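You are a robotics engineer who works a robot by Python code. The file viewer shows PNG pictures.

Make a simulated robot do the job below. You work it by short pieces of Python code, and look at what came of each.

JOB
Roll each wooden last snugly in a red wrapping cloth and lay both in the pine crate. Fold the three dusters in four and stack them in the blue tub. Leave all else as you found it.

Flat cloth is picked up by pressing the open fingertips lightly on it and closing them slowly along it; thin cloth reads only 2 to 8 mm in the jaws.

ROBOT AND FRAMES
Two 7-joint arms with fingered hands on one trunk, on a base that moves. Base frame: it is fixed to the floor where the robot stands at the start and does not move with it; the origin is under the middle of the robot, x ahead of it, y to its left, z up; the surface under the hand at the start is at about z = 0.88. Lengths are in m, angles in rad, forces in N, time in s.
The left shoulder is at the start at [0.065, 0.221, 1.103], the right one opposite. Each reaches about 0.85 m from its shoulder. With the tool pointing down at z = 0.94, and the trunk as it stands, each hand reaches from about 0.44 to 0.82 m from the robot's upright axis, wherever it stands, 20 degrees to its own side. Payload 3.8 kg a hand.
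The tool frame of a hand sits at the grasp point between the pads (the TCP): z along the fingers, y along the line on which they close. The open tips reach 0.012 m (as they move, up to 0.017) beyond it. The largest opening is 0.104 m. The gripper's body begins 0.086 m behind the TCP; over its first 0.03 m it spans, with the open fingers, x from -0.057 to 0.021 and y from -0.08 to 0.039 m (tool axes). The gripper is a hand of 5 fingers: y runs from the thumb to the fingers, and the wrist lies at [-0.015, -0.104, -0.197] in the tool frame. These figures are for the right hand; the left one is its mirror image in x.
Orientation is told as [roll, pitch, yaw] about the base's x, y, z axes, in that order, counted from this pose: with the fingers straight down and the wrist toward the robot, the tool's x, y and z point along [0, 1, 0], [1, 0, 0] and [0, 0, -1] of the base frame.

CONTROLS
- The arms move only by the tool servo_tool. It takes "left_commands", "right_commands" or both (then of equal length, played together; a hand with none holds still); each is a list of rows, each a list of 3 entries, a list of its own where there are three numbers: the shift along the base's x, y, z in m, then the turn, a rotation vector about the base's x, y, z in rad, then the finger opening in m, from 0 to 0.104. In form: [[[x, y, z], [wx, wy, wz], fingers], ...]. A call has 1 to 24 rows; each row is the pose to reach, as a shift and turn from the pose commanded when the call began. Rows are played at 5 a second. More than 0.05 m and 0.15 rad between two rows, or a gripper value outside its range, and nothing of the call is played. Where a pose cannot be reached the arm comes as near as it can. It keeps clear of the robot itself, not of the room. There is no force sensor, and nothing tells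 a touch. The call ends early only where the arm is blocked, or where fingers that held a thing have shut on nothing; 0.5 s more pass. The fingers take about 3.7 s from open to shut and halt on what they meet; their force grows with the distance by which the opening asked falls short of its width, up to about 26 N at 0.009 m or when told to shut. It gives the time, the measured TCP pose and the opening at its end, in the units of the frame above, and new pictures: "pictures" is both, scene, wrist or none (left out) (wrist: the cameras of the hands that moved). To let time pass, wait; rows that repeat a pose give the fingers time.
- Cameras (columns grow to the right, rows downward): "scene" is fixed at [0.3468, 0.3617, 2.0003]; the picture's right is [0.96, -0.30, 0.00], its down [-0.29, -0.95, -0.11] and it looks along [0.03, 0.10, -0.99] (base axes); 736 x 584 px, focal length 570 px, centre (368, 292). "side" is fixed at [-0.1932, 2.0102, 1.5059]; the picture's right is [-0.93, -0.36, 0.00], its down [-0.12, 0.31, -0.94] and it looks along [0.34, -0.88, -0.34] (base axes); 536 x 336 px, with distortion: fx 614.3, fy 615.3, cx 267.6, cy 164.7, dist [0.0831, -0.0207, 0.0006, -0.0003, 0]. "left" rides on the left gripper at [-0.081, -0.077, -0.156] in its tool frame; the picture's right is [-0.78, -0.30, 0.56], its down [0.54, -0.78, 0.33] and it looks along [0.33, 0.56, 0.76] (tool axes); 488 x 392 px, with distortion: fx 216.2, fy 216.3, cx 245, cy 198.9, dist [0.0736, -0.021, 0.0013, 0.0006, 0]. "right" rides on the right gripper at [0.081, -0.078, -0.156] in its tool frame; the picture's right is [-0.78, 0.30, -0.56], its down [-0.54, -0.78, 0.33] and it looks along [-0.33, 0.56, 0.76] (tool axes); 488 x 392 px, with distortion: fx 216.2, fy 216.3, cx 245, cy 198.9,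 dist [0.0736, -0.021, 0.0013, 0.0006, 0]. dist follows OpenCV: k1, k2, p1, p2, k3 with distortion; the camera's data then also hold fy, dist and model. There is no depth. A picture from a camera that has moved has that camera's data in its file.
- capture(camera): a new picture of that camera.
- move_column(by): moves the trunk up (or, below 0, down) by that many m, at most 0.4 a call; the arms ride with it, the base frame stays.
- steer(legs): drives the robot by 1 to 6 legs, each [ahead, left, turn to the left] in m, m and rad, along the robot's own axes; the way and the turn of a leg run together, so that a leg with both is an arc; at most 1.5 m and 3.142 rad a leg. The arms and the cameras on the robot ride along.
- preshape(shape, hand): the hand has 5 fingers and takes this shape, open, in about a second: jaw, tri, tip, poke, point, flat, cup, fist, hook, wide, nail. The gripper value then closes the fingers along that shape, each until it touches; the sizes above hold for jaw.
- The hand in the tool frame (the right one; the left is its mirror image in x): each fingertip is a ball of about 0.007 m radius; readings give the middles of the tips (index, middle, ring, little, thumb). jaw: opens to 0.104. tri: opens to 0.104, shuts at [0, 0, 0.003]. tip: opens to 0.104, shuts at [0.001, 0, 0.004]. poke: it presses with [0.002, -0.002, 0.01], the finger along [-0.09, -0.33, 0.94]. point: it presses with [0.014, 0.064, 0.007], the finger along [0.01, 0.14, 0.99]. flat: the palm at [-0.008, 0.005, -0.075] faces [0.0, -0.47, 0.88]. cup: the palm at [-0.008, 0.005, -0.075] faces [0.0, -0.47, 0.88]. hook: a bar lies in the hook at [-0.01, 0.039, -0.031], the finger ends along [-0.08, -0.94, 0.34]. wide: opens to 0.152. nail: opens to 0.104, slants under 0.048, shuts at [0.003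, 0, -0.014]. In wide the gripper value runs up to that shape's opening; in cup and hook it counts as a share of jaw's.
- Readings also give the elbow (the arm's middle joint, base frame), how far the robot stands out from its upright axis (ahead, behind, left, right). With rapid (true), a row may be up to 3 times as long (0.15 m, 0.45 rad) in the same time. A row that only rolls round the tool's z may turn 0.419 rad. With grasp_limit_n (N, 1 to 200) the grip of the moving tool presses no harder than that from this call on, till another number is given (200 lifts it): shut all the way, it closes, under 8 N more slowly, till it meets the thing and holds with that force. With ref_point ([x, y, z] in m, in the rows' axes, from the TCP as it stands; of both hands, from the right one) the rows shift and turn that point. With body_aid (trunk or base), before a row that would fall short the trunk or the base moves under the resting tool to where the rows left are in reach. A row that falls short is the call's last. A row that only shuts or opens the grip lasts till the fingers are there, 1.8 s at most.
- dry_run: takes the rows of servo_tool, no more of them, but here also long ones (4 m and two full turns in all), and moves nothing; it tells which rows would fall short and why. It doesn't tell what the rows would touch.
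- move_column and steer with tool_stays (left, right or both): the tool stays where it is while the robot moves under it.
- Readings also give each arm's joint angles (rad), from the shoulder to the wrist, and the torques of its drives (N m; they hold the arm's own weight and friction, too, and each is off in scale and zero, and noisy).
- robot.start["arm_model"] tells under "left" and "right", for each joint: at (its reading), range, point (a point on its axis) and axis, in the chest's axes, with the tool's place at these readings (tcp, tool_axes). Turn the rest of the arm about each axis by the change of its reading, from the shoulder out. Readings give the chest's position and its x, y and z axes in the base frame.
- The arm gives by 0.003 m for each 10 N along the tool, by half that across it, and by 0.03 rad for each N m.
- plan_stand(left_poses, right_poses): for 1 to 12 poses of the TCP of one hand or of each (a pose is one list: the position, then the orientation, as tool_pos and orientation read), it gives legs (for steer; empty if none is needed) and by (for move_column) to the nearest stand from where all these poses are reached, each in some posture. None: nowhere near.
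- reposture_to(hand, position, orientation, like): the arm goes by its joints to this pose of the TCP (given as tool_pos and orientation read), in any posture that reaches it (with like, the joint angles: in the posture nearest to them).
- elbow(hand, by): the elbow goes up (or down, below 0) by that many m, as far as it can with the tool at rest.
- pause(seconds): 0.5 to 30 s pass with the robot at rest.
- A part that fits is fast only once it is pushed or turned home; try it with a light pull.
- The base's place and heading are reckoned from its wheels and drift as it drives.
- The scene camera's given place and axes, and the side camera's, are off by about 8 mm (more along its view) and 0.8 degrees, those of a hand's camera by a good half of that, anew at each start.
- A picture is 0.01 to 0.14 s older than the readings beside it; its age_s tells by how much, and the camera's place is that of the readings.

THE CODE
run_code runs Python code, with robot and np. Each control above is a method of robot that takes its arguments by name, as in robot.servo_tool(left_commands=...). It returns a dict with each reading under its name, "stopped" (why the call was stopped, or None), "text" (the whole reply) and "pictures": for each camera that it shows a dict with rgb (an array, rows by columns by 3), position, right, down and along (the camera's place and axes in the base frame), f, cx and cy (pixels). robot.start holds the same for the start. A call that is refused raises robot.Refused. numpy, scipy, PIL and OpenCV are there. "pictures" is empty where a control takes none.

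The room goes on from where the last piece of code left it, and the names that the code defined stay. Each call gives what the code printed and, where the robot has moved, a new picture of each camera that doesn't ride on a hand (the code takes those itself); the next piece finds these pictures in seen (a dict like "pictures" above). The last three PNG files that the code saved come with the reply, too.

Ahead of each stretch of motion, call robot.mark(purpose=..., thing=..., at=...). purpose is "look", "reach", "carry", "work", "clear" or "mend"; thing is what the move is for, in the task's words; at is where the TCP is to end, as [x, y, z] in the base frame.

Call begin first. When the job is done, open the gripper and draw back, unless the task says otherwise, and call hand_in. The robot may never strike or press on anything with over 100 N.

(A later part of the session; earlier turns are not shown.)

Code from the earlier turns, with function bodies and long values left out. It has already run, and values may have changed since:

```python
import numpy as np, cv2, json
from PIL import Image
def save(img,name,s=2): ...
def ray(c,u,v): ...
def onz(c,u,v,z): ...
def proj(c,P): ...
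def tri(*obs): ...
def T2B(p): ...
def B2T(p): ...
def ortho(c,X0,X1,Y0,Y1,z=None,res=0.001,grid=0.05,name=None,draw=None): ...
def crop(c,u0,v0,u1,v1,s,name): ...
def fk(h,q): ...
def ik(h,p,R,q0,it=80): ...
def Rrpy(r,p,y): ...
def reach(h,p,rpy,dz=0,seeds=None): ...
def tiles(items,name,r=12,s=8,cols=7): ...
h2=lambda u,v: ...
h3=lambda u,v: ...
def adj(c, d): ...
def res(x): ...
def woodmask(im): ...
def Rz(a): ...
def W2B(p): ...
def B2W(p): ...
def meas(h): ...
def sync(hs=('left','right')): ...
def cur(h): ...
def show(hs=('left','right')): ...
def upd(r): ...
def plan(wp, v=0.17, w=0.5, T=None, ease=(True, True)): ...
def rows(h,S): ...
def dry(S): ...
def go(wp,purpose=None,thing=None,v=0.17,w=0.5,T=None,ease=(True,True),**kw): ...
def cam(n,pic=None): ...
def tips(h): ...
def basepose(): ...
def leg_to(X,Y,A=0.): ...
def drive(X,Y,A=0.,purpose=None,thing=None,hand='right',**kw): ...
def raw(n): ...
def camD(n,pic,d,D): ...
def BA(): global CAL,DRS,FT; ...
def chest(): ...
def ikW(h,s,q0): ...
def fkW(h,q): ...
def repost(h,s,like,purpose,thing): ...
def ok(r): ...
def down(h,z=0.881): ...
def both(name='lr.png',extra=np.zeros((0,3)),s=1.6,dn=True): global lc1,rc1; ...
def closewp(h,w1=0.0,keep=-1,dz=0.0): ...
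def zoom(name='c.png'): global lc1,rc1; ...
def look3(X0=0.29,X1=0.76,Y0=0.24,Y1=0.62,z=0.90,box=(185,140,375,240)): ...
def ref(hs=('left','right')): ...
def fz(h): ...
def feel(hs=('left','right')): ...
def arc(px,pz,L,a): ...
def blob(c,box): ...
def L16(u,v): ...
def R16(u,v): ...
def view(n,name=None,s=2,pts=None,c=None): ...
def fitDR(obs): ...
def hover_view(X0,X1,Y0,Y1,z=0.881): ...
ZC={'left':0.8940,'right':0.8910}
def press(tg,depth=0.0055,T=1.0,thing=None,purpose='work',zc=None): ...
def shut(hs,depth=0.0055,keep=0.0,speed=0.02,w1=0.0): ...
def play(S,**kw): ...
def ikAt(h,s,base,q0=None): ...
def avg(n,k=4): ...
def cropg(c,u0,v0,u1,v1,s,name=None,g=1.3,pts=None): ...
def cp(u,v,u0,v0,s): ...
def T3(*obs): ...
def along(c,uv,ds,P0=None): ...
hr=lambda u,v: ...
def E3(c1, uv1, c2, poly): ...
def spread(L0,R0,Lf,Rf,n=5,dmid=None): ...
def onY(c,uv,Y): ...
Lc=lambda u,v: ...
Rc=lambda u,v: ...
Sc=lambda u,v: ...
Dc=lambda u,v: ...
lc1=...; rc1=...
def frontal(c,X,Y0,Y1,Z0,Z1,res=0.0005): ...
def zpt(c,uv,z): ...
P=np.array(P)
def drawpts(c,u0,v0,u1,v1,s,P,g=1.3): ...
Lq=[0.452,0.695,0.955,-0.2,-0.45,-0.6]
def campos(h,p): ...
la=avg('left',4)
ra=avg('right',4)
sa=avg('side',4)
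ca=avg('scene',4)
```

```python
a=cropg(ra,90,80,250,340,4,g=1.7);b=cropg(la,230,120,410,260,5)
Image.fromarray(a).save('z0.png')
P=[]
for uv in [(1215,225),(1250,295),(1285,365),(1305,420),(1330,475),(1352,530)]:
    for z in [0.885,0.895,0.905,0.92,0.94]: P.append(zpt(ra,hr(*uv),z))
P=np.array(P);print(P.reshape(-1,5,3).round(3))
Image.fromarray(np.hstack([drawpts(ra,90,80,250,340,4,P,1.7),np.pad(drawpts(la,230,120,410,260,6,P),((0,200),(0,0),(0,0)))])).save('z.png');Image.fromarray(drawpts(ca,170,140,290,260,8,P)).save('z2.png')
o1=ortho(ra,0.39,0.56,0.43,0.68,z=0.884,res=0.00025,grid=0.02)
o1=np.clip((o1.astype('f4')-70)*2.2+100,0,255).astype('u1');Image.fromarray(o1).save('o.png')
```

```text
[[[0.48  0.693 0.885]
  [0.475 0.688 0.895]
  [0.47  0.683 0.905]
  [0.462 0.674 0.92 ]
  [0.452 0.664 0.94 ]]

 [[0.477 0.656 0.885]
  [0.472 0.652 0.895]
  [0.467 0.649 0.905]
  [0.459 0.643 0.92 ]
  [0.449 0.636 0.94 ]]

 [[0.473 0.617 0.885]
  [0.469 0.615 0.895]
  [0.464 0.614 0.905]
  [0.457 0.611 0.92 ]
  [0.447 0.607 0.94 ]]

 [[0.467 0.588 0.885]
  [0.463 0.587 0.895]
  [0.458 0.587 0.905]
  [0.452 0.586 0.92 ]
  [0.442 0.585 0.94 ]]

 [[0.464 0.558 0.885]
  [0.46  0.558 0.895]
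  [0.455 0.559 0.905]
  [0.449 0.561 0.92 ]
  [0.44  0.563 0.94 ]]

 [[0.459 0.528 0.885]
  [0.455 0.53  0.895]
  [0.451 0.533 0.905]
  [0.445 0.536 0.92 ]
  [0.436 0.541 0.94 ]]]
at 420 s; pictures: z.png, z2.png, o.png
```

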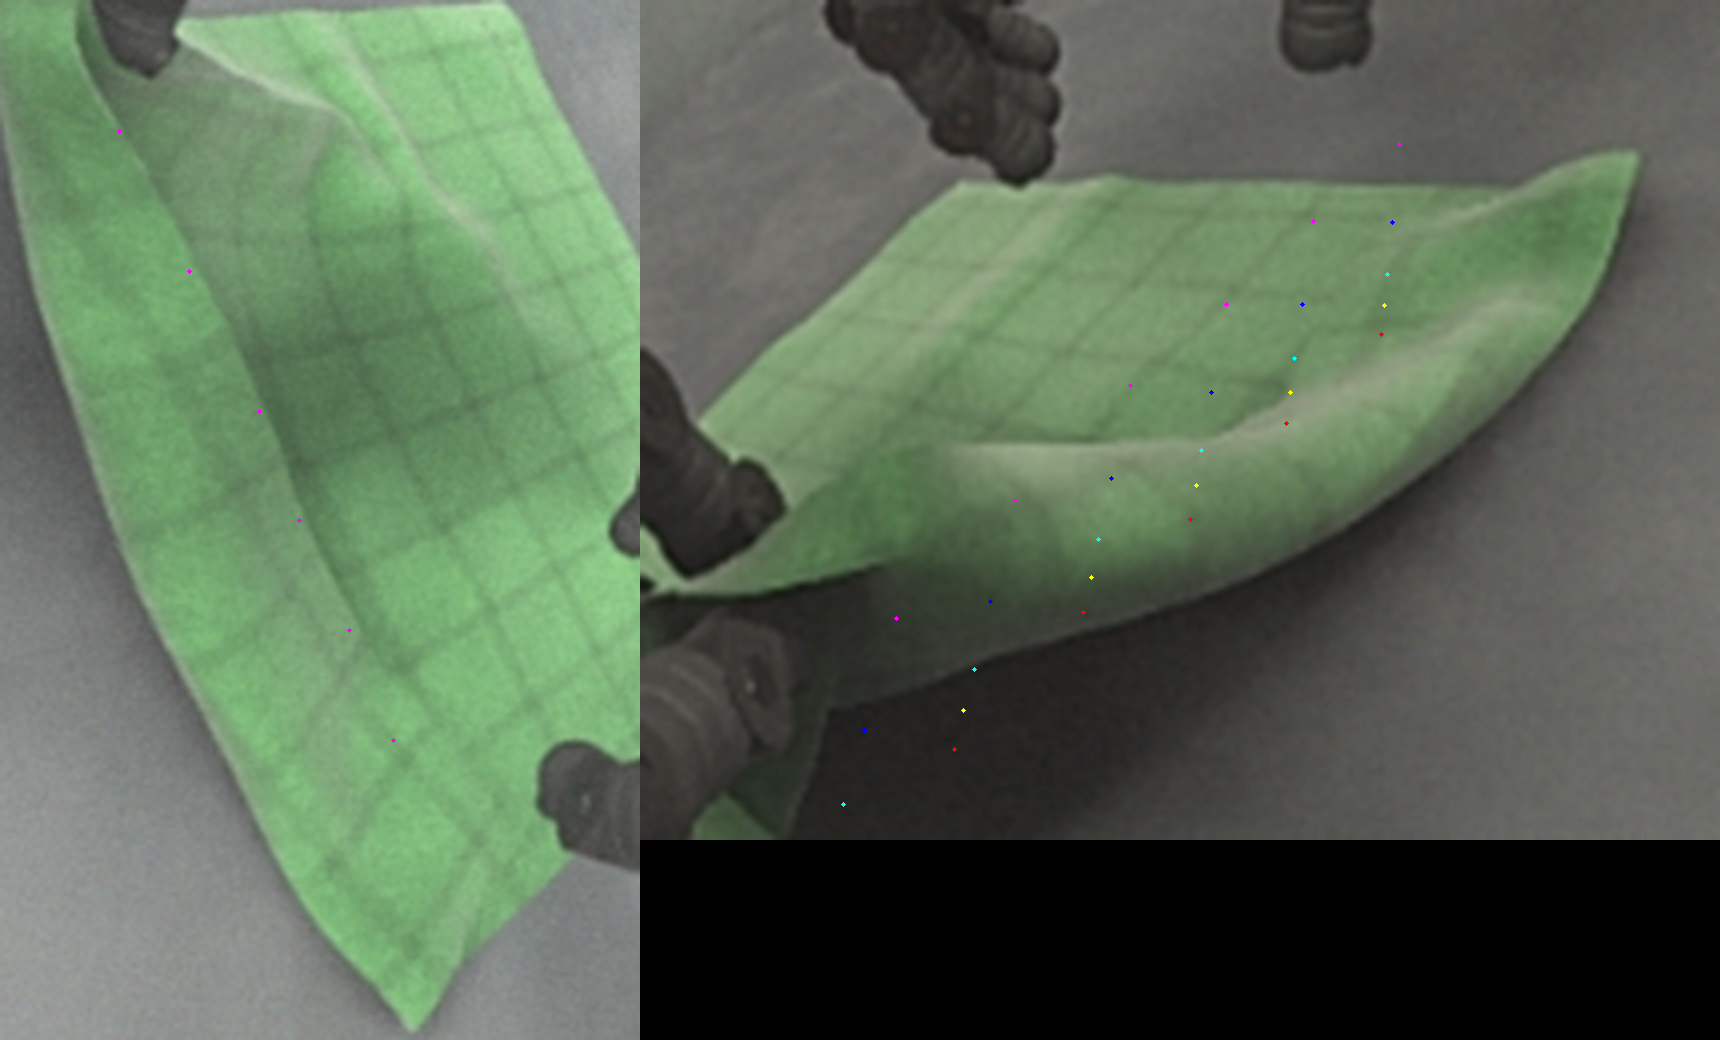

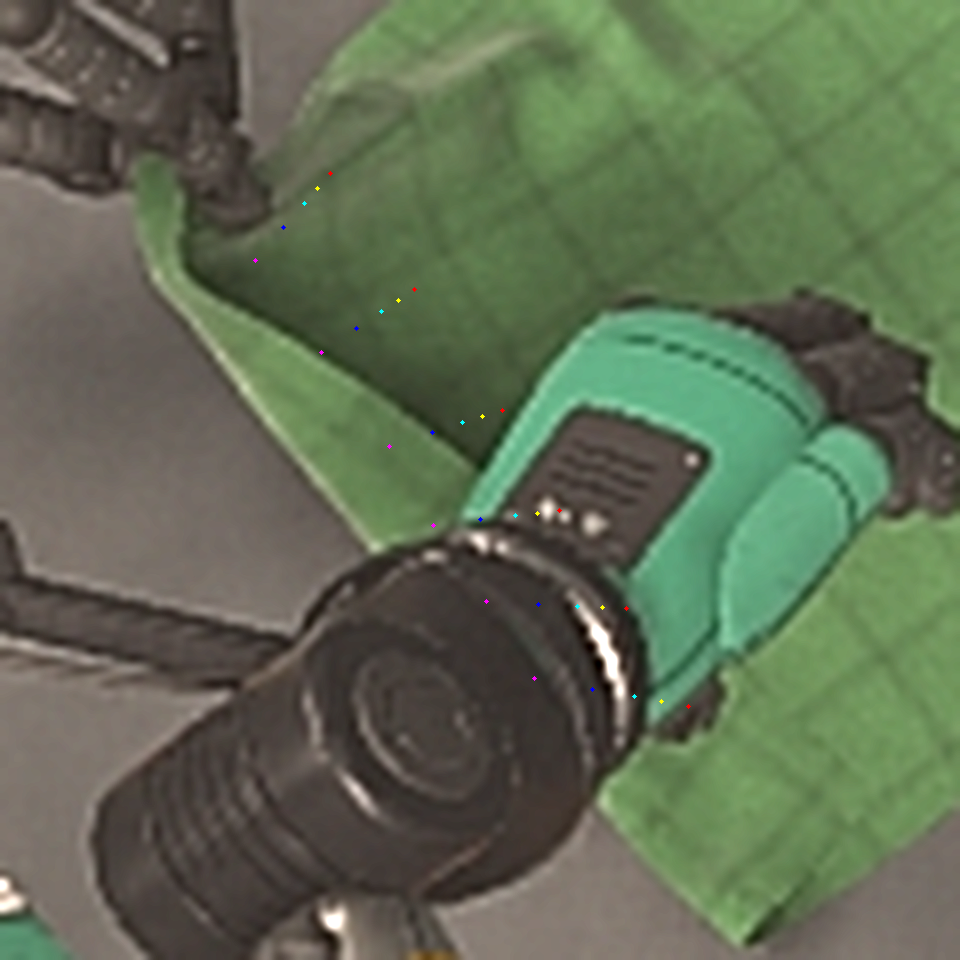

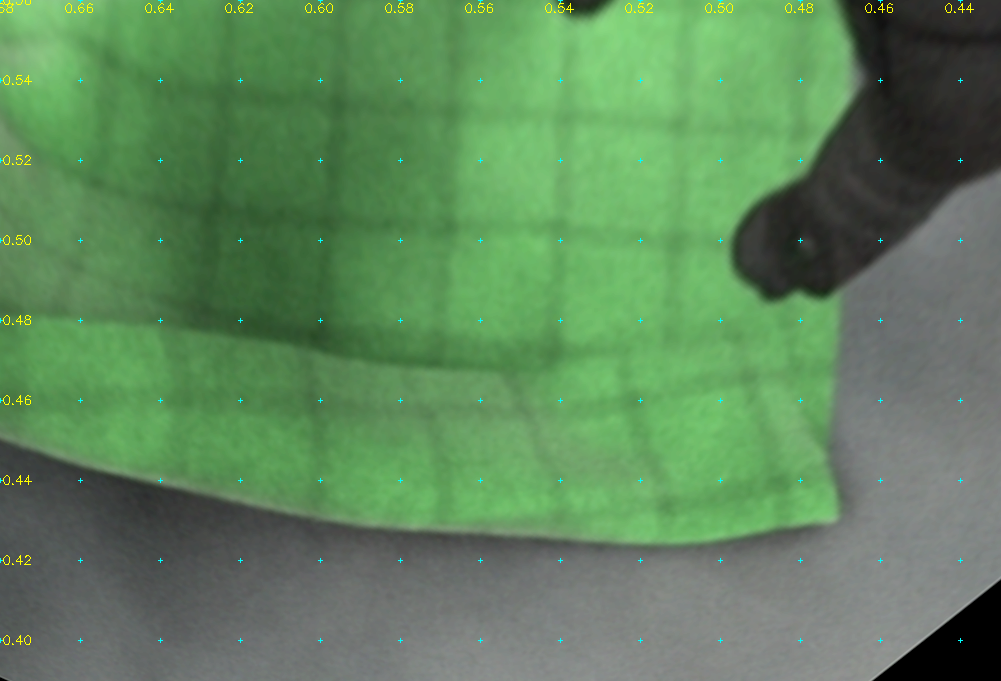

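```python
print(ZC)
wp={'right':[[0.452,0.560,0.928,-0.1,0,0.68,0.066],[0.447,0.568,0.8975,-0.1,0,0.68,0.066],[0.439,0.573,0.898,-0.1,0,0.68,0.036],[0.431,0.574,0.903,-0.1,0,0.68,0.014]]}
S=plan(wp,T=[0.8,0.6,1.0,0.8]);r=dry(S)
if 'every row' in r['text']:
    go(wp,'reach','green duster',T=[0.8,0.6,1.0,0.8])
both('lr.png',s=2,dn=False);sa=cam('side');ca=cam('scene')
a=cropg(lc1,240,110,420,270,5.5,g=1.5);b=cropg(rc1,160,150,340,310,5.5,g=1.7)
Image.fromarray(np.hstack([a,b])).save('z.png');cropg(ca,170,140,330,280,6,'z3.png');print(tips('right'));show(['right'])
```

```text
{'left': 0.894, 'right': 0.891}
DRY 16 every row is in reach
right fingertips at the last pose, as now bent (base frame): [[0.164, 0.708, 0.899], [0.179, 0.701, 0.9], [0.194, 0.693, 0.905], [0.207, 0.688, 0.919], [0.142, 0.652, 0.9]]
[[0.437  0.5844 0.8996]
 [0.4477 0.5728 0.9016]
 [0.457  0.5574 0.9042]
 [0.466  0.5475 0.9201]
 [0.4278 0.5733 0.9048]]
t 423.8 stopped None base [-0.214, 0.5452, 0.45] chest [-0.23, 0.5378, 1.2572]
right [ 0.431   0.5728  0.9028 -0.103   0.      0.6782] cmd [ 0.431  0.574  0.903 -0.1    0.     0.68   0.014] w 0.0143 
   q [1.091, 0.812, -1.546, 2.162, 0.525, -1.082, 0.848] tau [13.15, 1.14, 6.23, 3.51, -0.64, 0.61, -0.12] elb [0.2648 0.1951 1.145 ]
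at 425 s; pictures: scene, side, lr.png, z.png, z3.png
```

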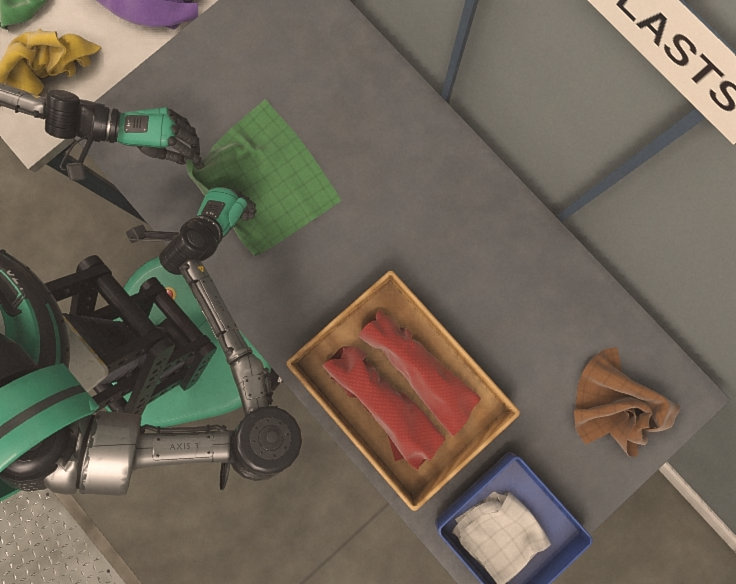

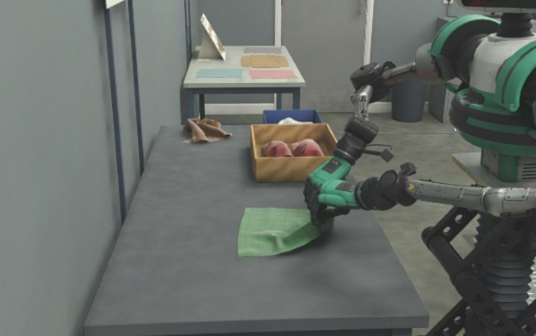

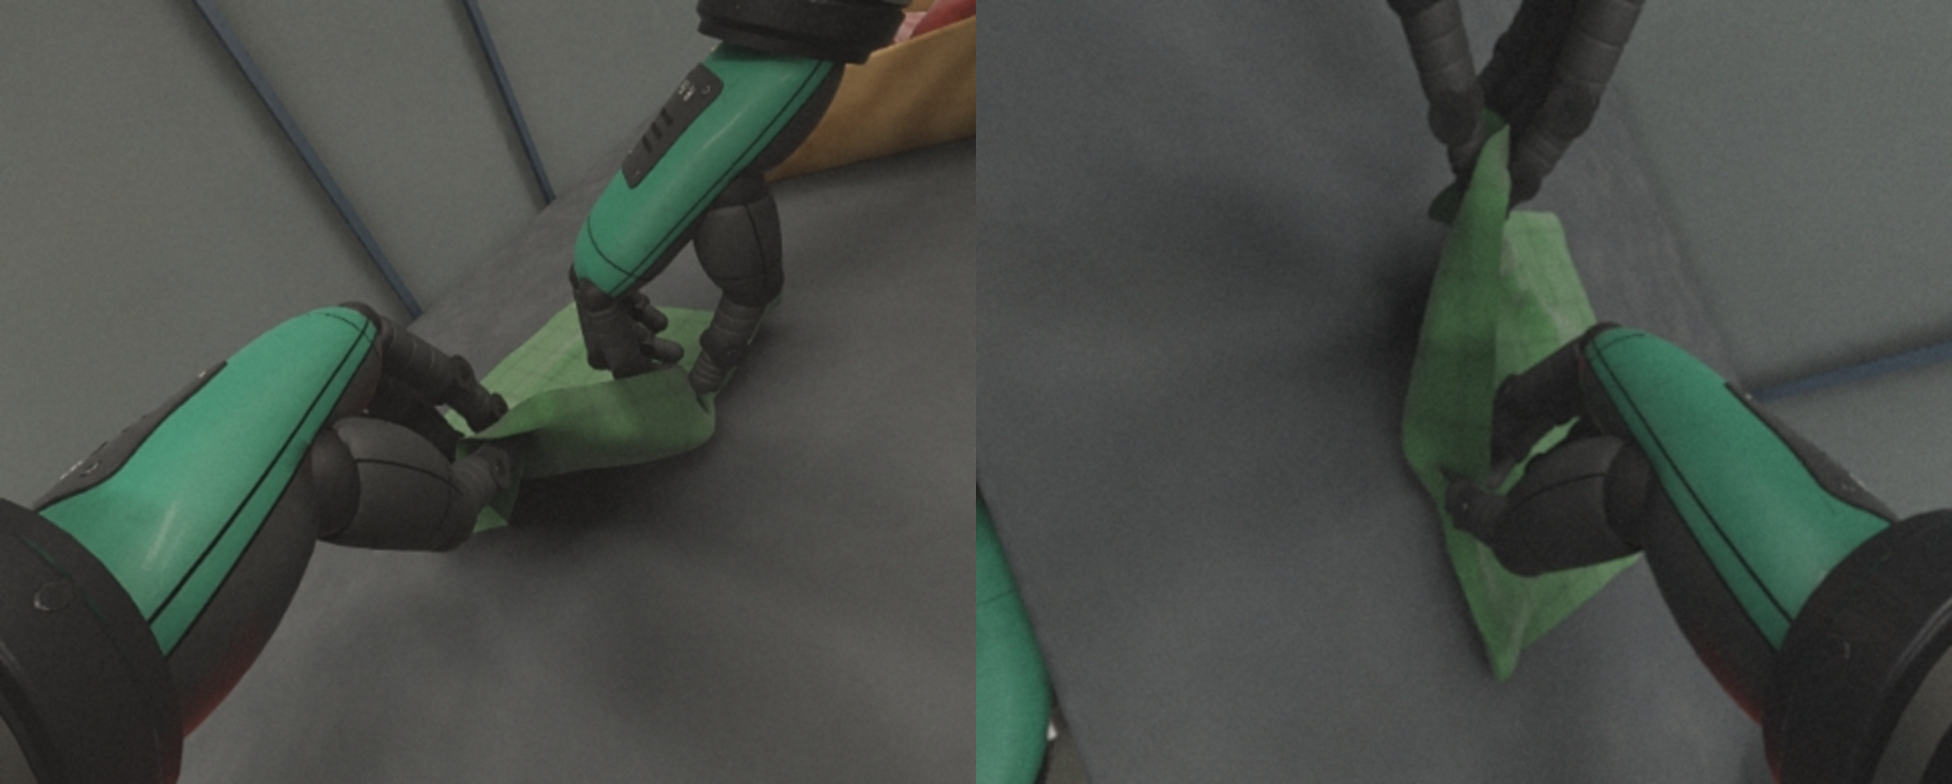

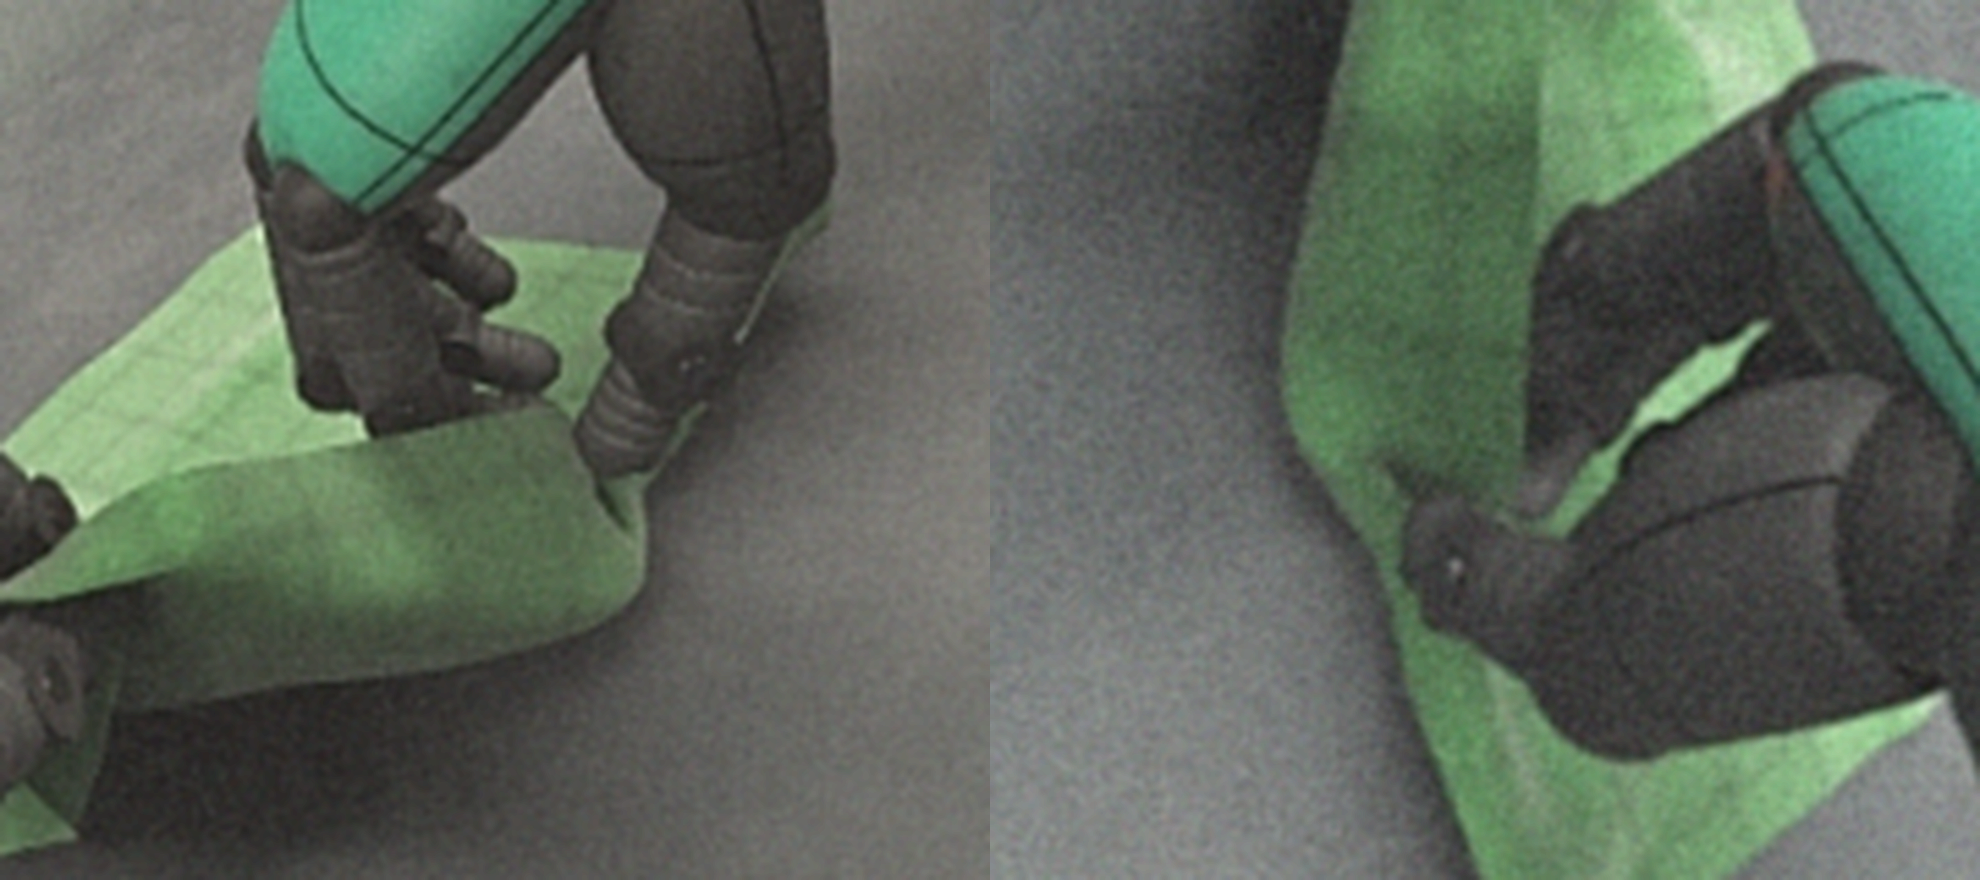

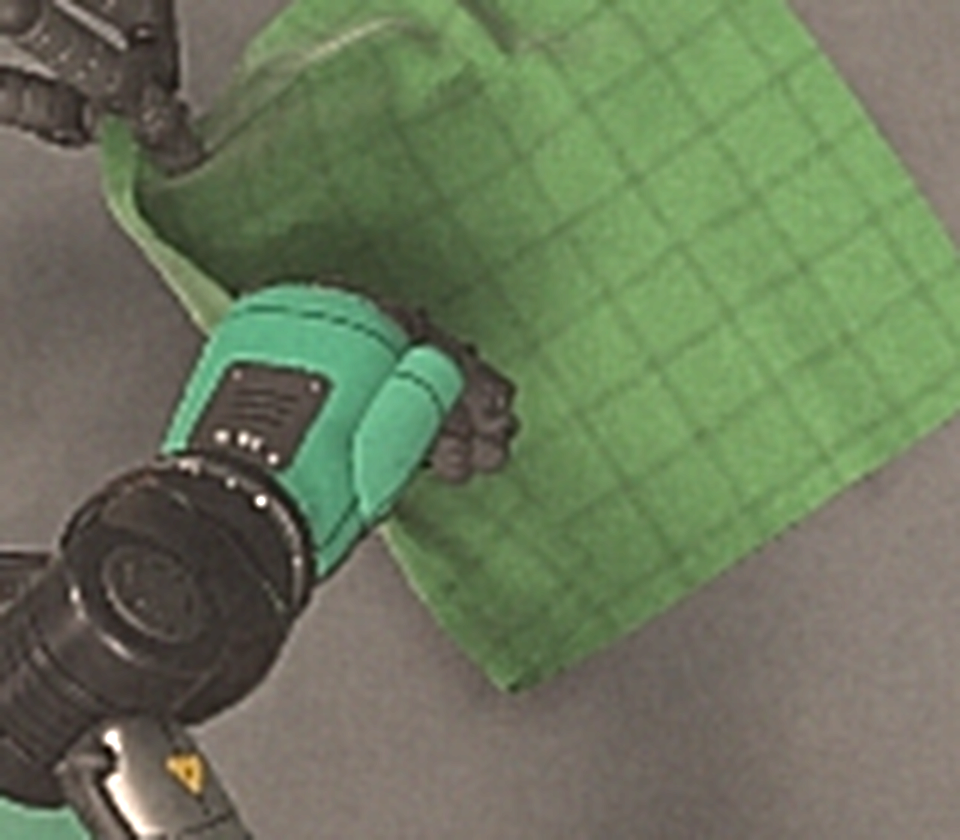

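```python
ra=avg('right',6);ca=avg('scene',4)
o1=ortho(ra,0.36,0.53,0.43,0.68,z=0.888,res=0.0003,grid=0.02);o2=ortho(ca,0.36,0.53,0.43,0.68,z=0.888,res=0.0003,grid=0.02)
o1=np.clip((o1.astype('f4')-60)*2.2+100,0,255).astype('u1');o2=np.clip((o2.astype('f4')-100)*2+100,0,255).astype('u1');Image.fromarray(np.hstack([o1,o2])).save('o.png')
print('foldend',T3((ra,hr(1503,681)),(ca,cp(512,692,170,140,6))))
print('thumb',T3((ra,cp(1445-990,540,160,150,5.5)),(lc1,cp(610,440,240,110,5.5))))
print('edge@idx',T3((ra,cp(1523-990,480,160,150,5.5)),(lc1,cp(545,400,240,110,5.5))))
cropg(ra,200,220,340,350,7,'z.png',g=1.8)
```

```text
foldend (array([0.4233, 0.4866, 0.8886]), array([0.0004, 0.0004]))
thumb (array([0.437 , 0.5663, 0.8961]), array([0.003, 0.003]))
edge@idx (array([0.4446, 0.5714, 0.9103]), array([0.0024, 0.0024]))
at 425 s; pictures: o.png, z.png
```

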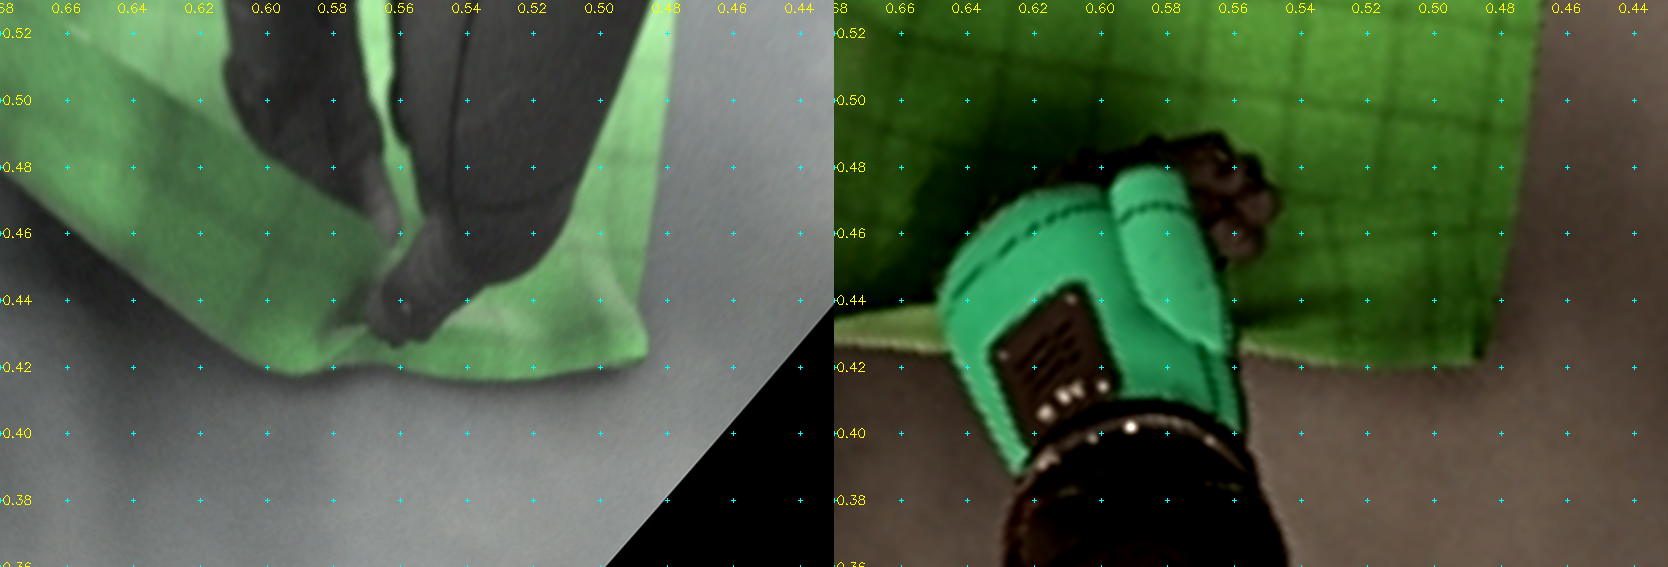

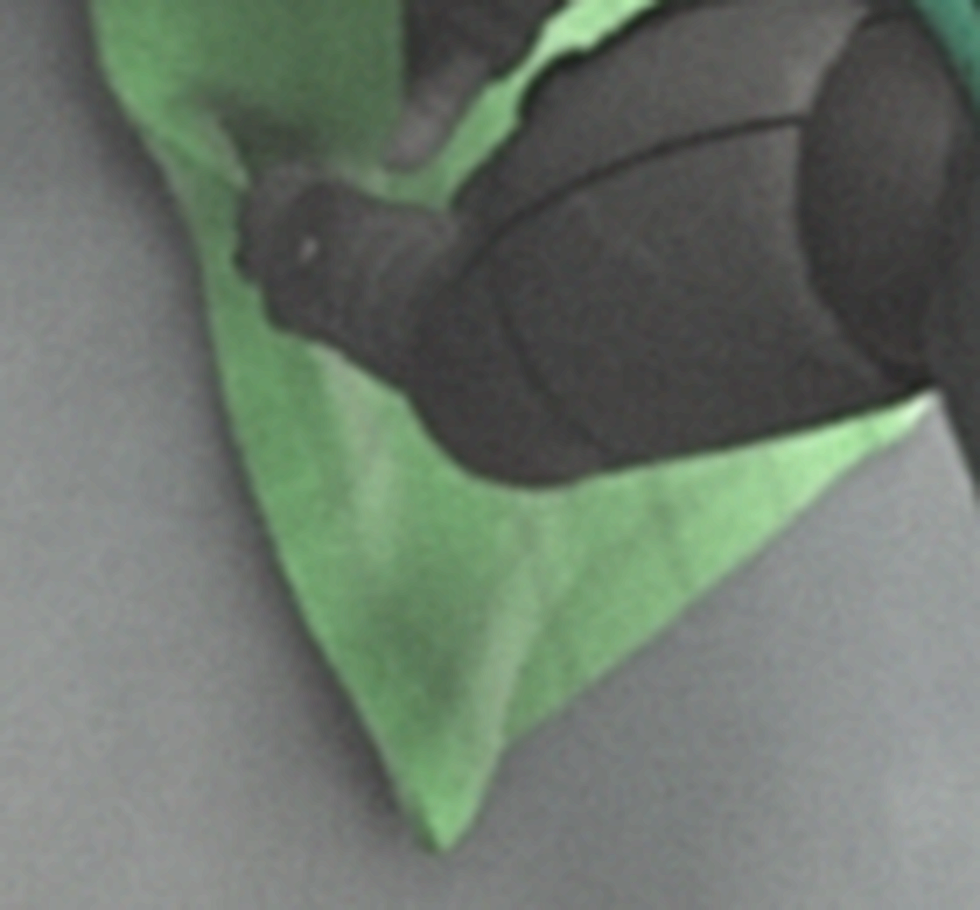

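```python
def byidx(h,p,rpy,w):
    sx=1 if h=='right' else -1
    return list(np.array(p)-Rrpy(*rpy)@np.array([0.0055*sx,0.0065+w/2,0.0045]))+list(rpy)+[w]
wp={'right':[byidx('right',[0.436,0.584,0.897],[-0.2,0,0.75],0.04),byidx('right',[0.433,0.555,0.8955],[-0.25,0,0.8],0.05),byidx('right',[0.431,0.517,0.8965],[-0.25,0,0.75],0.05)]}
print(np.round(wp['right'],3))
S=plan(wp,T=[0.9,0.8,1.0]);r=dry(S)
if 'every row' in r['text']:
    go(wp,'work','green duster',T=[0.9,0.8,1.0])
both('lr.png',s=2,dn=False);sa=cam('side');ca=cam('scene')
a=cropg(lc1,260,100,440,260,5.5,g=1.5);b=cropg(rc1,160,150,340,310,5.5,g=1.7)
Image.fromarray(np.hstack([a,b])).save('z.png');cropg(ca,170,140,330,280,6,'z3.png');print(tips('right'));show(['right'])
```

```text
[[ 0.42   0.563  0.903 -0.2    0.     0.75   0.04 ]
 [ 0.414  0.529  0.901 -0.25   0.     0.8    0.05 ]
 [ 0.411  0.492  0.902 -0.25   0.     0.75   0.05 ]]
DRY 14 every row is in reach
right fingertips at the last pose, as now bent (base frame): [[0.169, 0.607, 0.898], [0.186, 0.602, 0.901], [0.198, 0.592, 0.909], [0.209, 0.589, 0.926], [0.167, 0.587, 0.9]]
[[0.4304 0.5165 0.8964]
 [0.4417 0.5044 0.9007]
 [0.4529 0.494  0.9091]
 [0.4623 0.4873 0.9244]
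 [0.387  0.4677 0.8995]]
t 428.0 stopped None base [-0.214, 0.5452, 0.45] chest [-0.23, 0.5378, 1.2572]
right [ 0.4102  0.4912  0.9021 -0.248   0.      0.7492] cmd [ 0.4108  0.4924  0.9022 -0.25    0.      0.75    0.05  ] w 0.0486 
   q [1.065, 1.093, -1.593, 2.342, 0.407, -1.016, 0.731] tau [11.46, 2.38, 5.23, 3.77, -0.58, 0.56, -0.1] elb [0.2104 0.1397 1.1711]
at 428 s; pictures: scene, side, lr.png, z.png, z3.png
```

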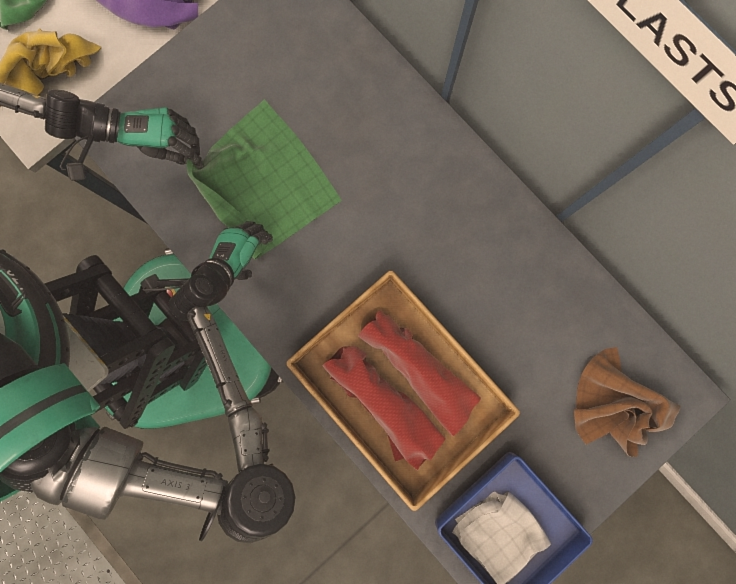

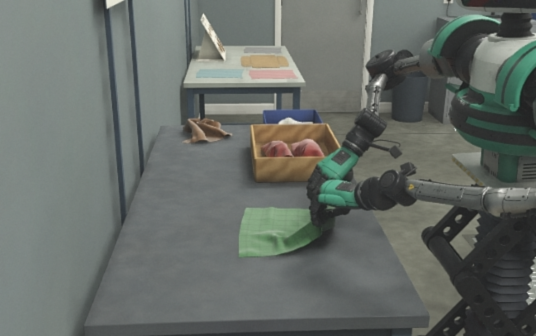

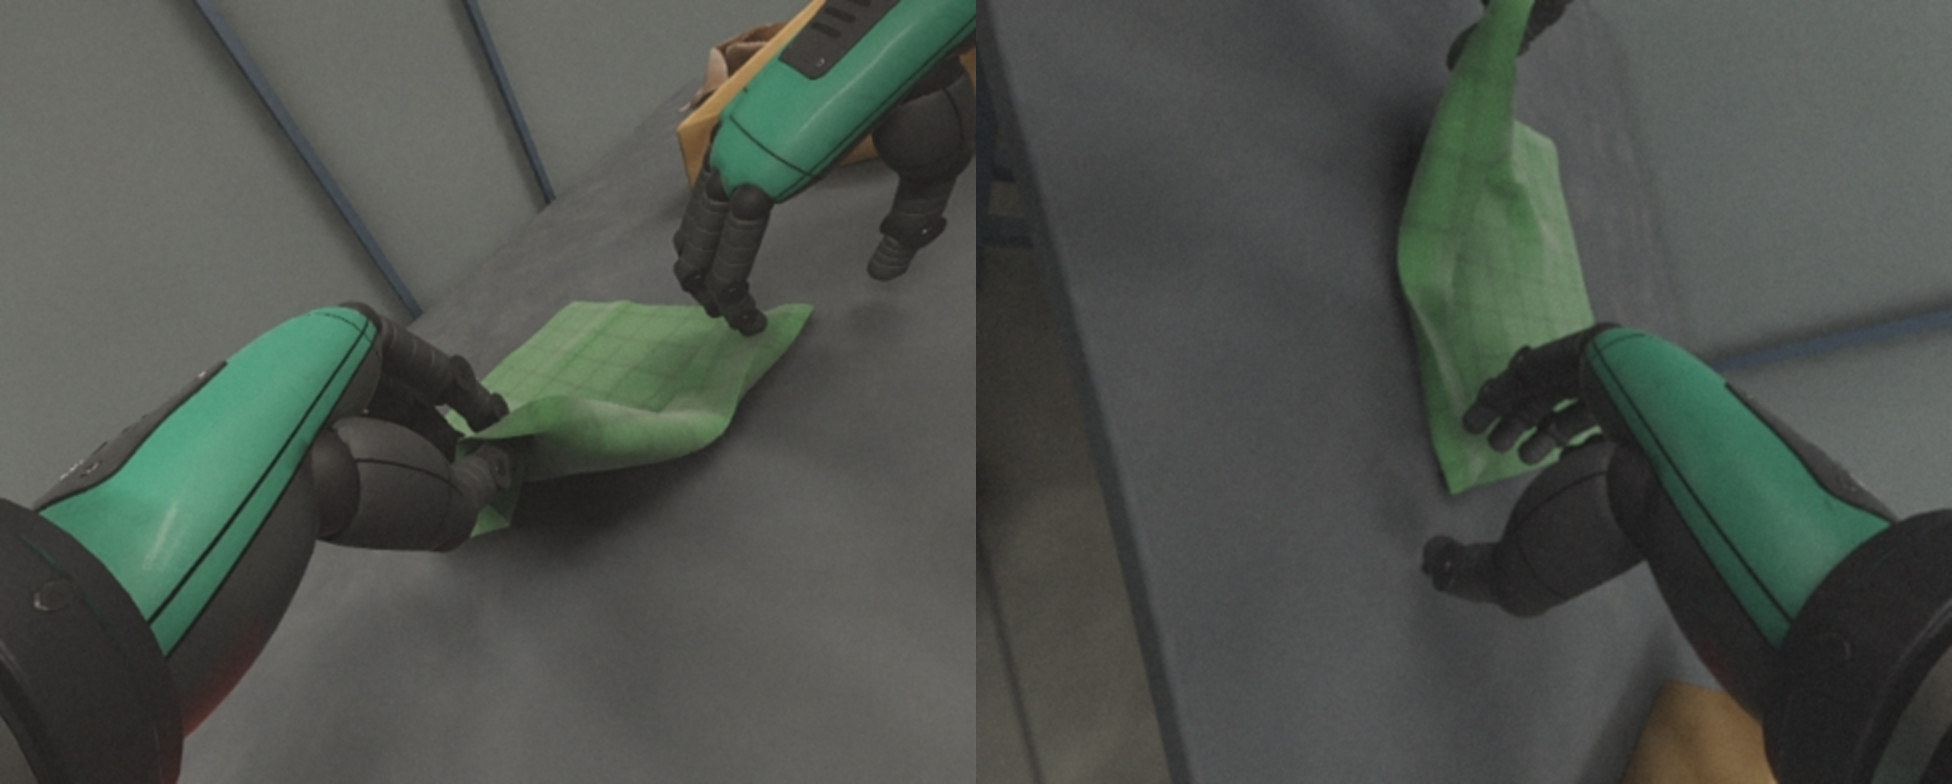

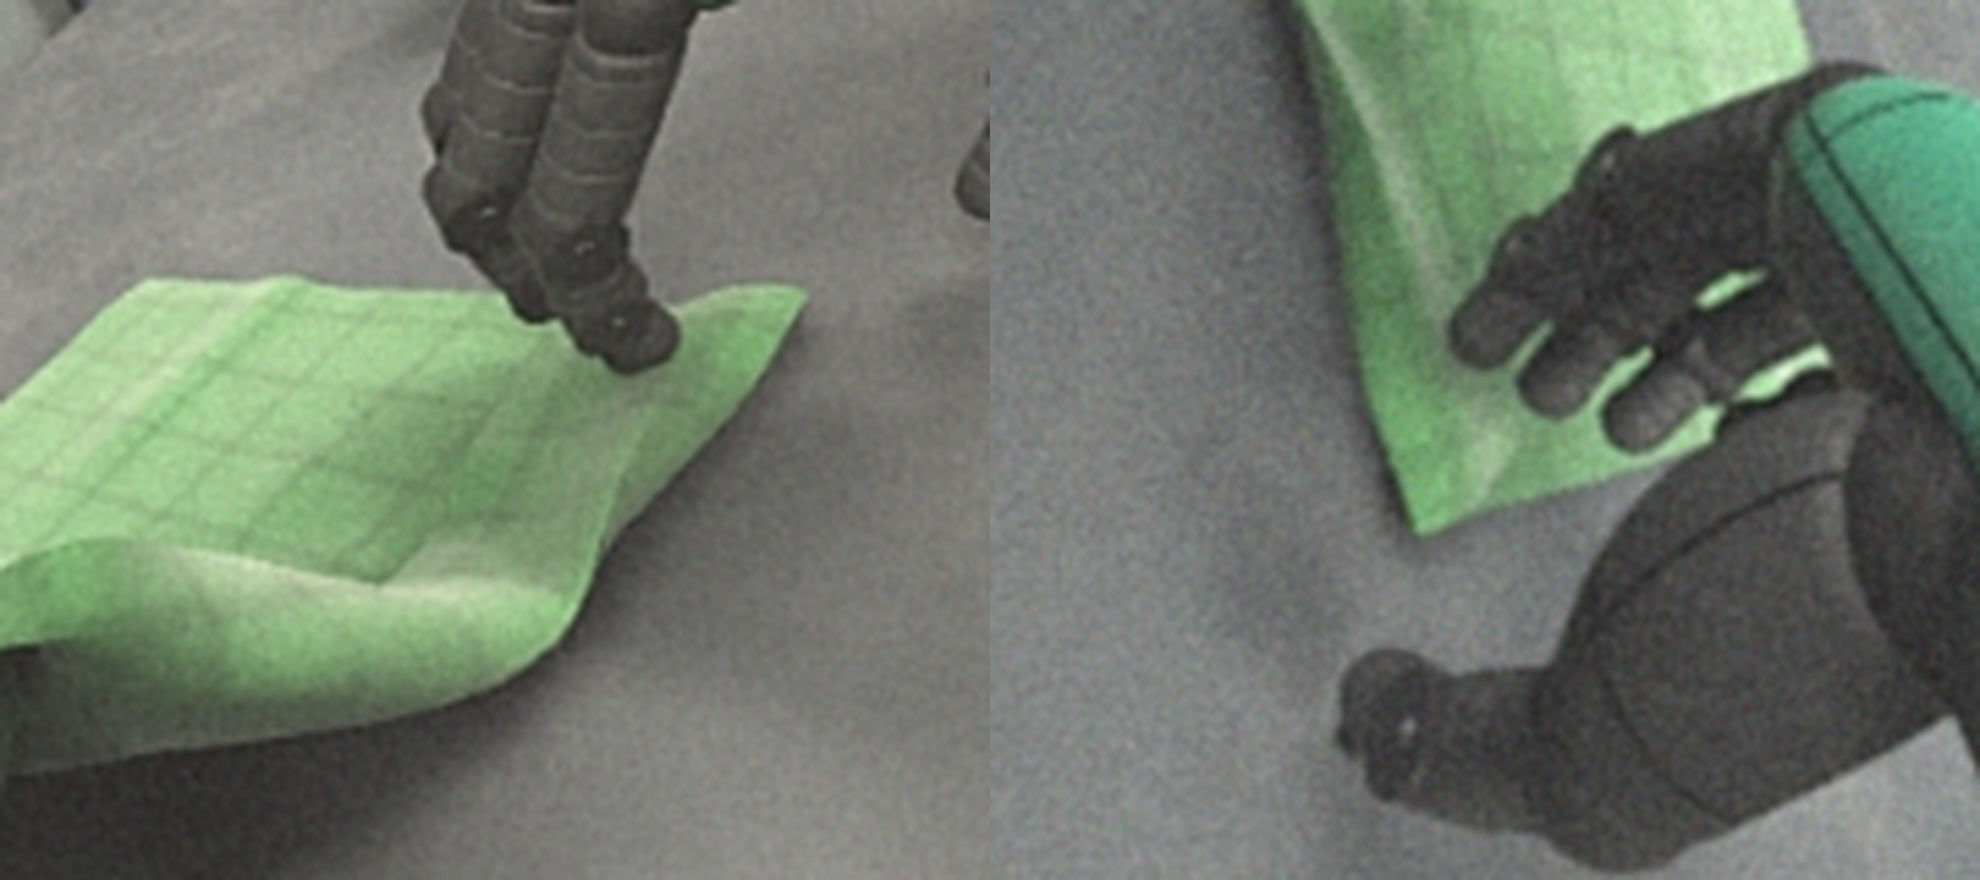

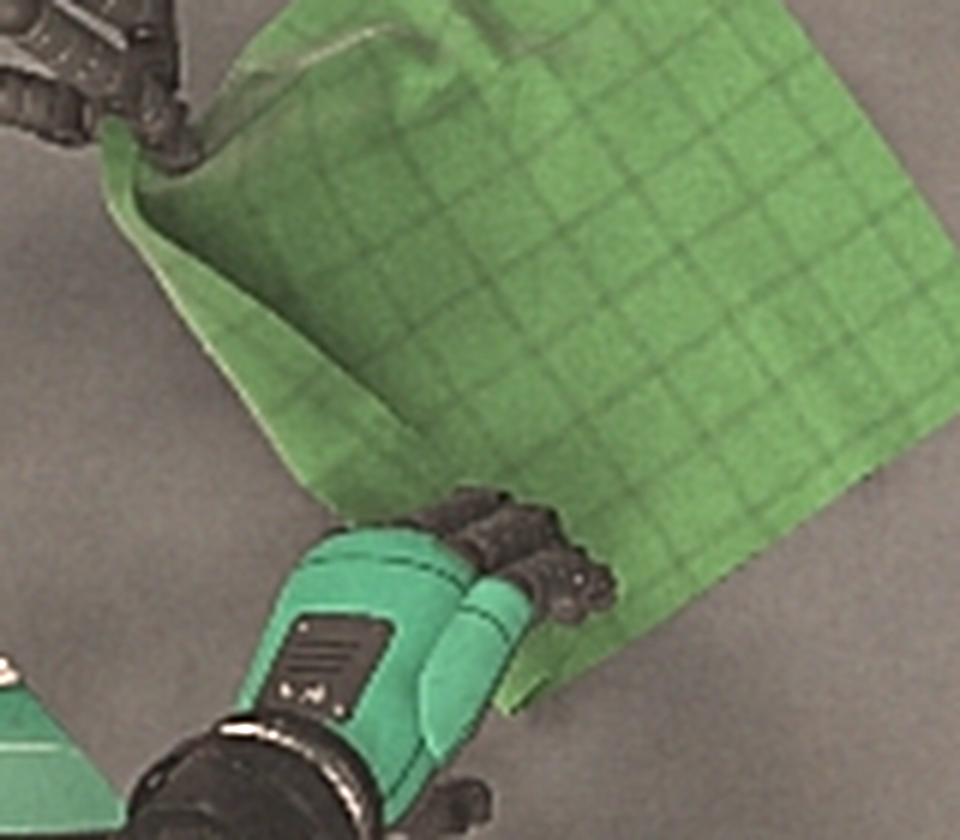

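```python
ra=avg('right',8);la=avg('left',8);ca=avg('scene',4)
print('idx',T3((ra,cp(1483-990,335,160,150,5.5)),(la,cp(648,338,260,100,5.5))),tips('right')[0])
print('thumb',T3((ra,hr(1441,554)),(la,h2(885,263)),(ca,cp(465,805,170,140,6))),tips('right')[4])
print('foldend',T3((ra,cp(1422-990,535,160,150,5.5)),(la,cp(808,295,260,100,5.5))))
o1=ortho(ra,0.39,0.53,0.45,0.68,z=0.884,res=0.00025,grid=0.02);o2=ortho(la,0.39,0.53,0.45,0.68,z=0.884,res=0.00025,grid=0.02)
o1=np.clip((o1.astype('f4')-80)*2.6+100,0,255).astype('u1');o2=np.clip((o2.astype('f4')-100)*2.6+100,0,255).astype('u1');Image.fromarray(np.hstack([o1,o2])).save('o.png')
ortho(ca,0.36,0.70,0.42,0.78,res=0.0004,name='o2.png');
```

```text
idx (array([0.4344, 0.5148, 0.8977]), array([0.0005, 0.0005])) [0.4304 0.5165 0.8964]
thumb (array([0.3904, 0.4665, 0.9003]), array([0.0014, 0.0027, 0.003 ])) [0.387  0.4677 0.8995]
foldend (array([0.4192, 0.4838, 0.8857]), array([0.0005, 0.0005]))
at 428 s; pictures: o.png, o2.png
```

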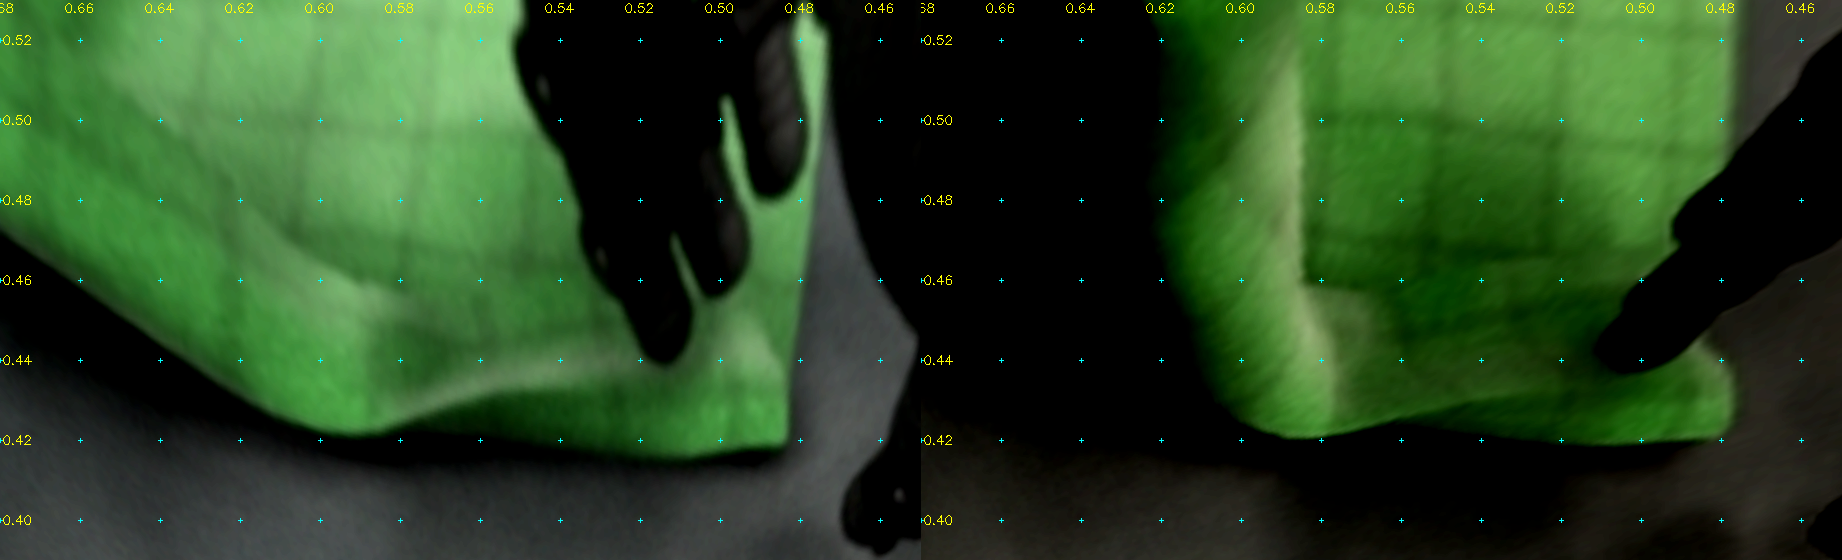

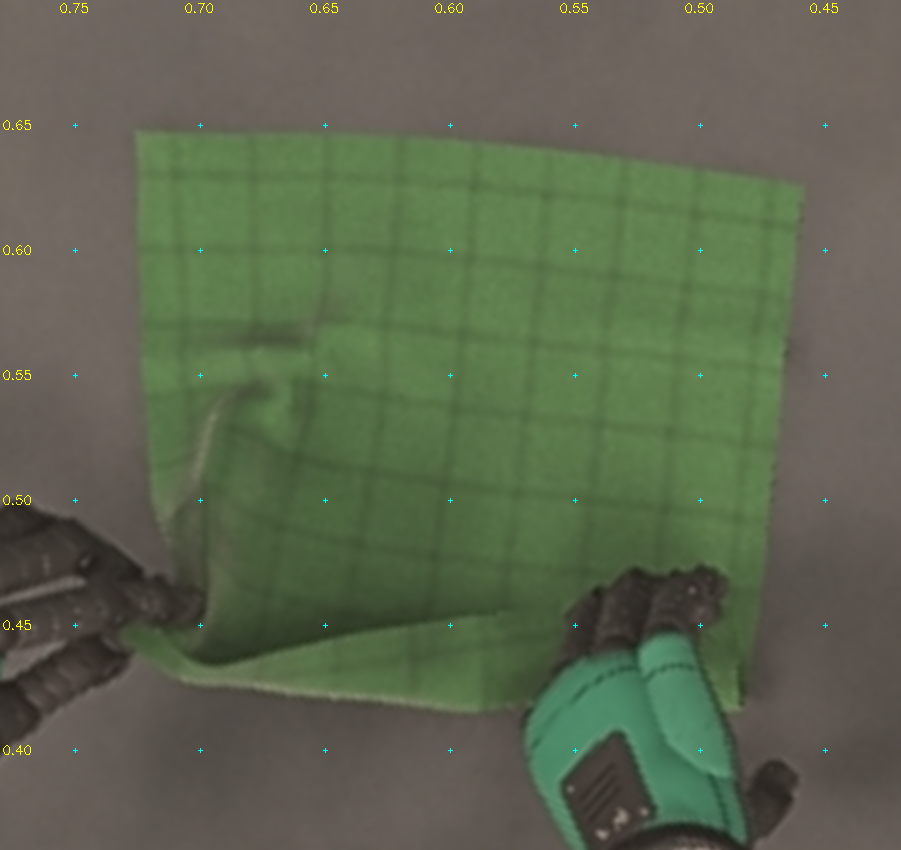

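```python
wp={'right':[[0.436,0.505,0.917,-0.1,0,0.35,0.032],[0.4635,0.518,0.905,0,-0.02,-0.1,0.016]]}
S=plan(wp,T=[0.9,0.9]);r=dry(S)
if 'every row' in r['text']:
    go(wp,'mend','green duster',T=[0.9,0.9])
ra=avg('right',6);la=avg('left',6)
a=cropg(la,290,100,440,240,6,g=1.5);b=cropg(ra,170,170,320,310,6,g=1.7)
Image.fromarray(np.hstack([a,b])).save('z.png');print(tips('right'))
o1=ortho(ra,0.39,0.53,0.45,0.62,z=0.884,res=0.00025,grid=0.02);o2=ortho(la,0.39,0.53,0.45,0.62,z=0.884,res=0.00025,grid=0.02)
o1=np.clip((o1.astype('f4')-70)*2.6+100,0,255).astype('u1');o2=np.clip((o2.astype('f4')-90)*2.6+100,0,255).astype('u1');Image.fromarray(np.hstack([o1,o2])).save('o.png')
```

```text
DRY 9 every row is in reach
right fingertips at the last pose, as now bent (base frame): [[0.237, 0.657, 0.902], [0.242, 0.641, 0.902], [0.248, 0.625, 0.906], [0.255, 0.612, 0.918], [0.177, 0.631, 0.901]]
[[0.4755 0.5215 0.9025]
 [0.4785 0.5041 0.9026]
 [0.4763 0.4876 0.9047]
 [0.4762 0.4721 0.9174]
 [0.4533 0.519  0.9035]]
at 430 s; pictures: scene, side, z.png, o.png
```

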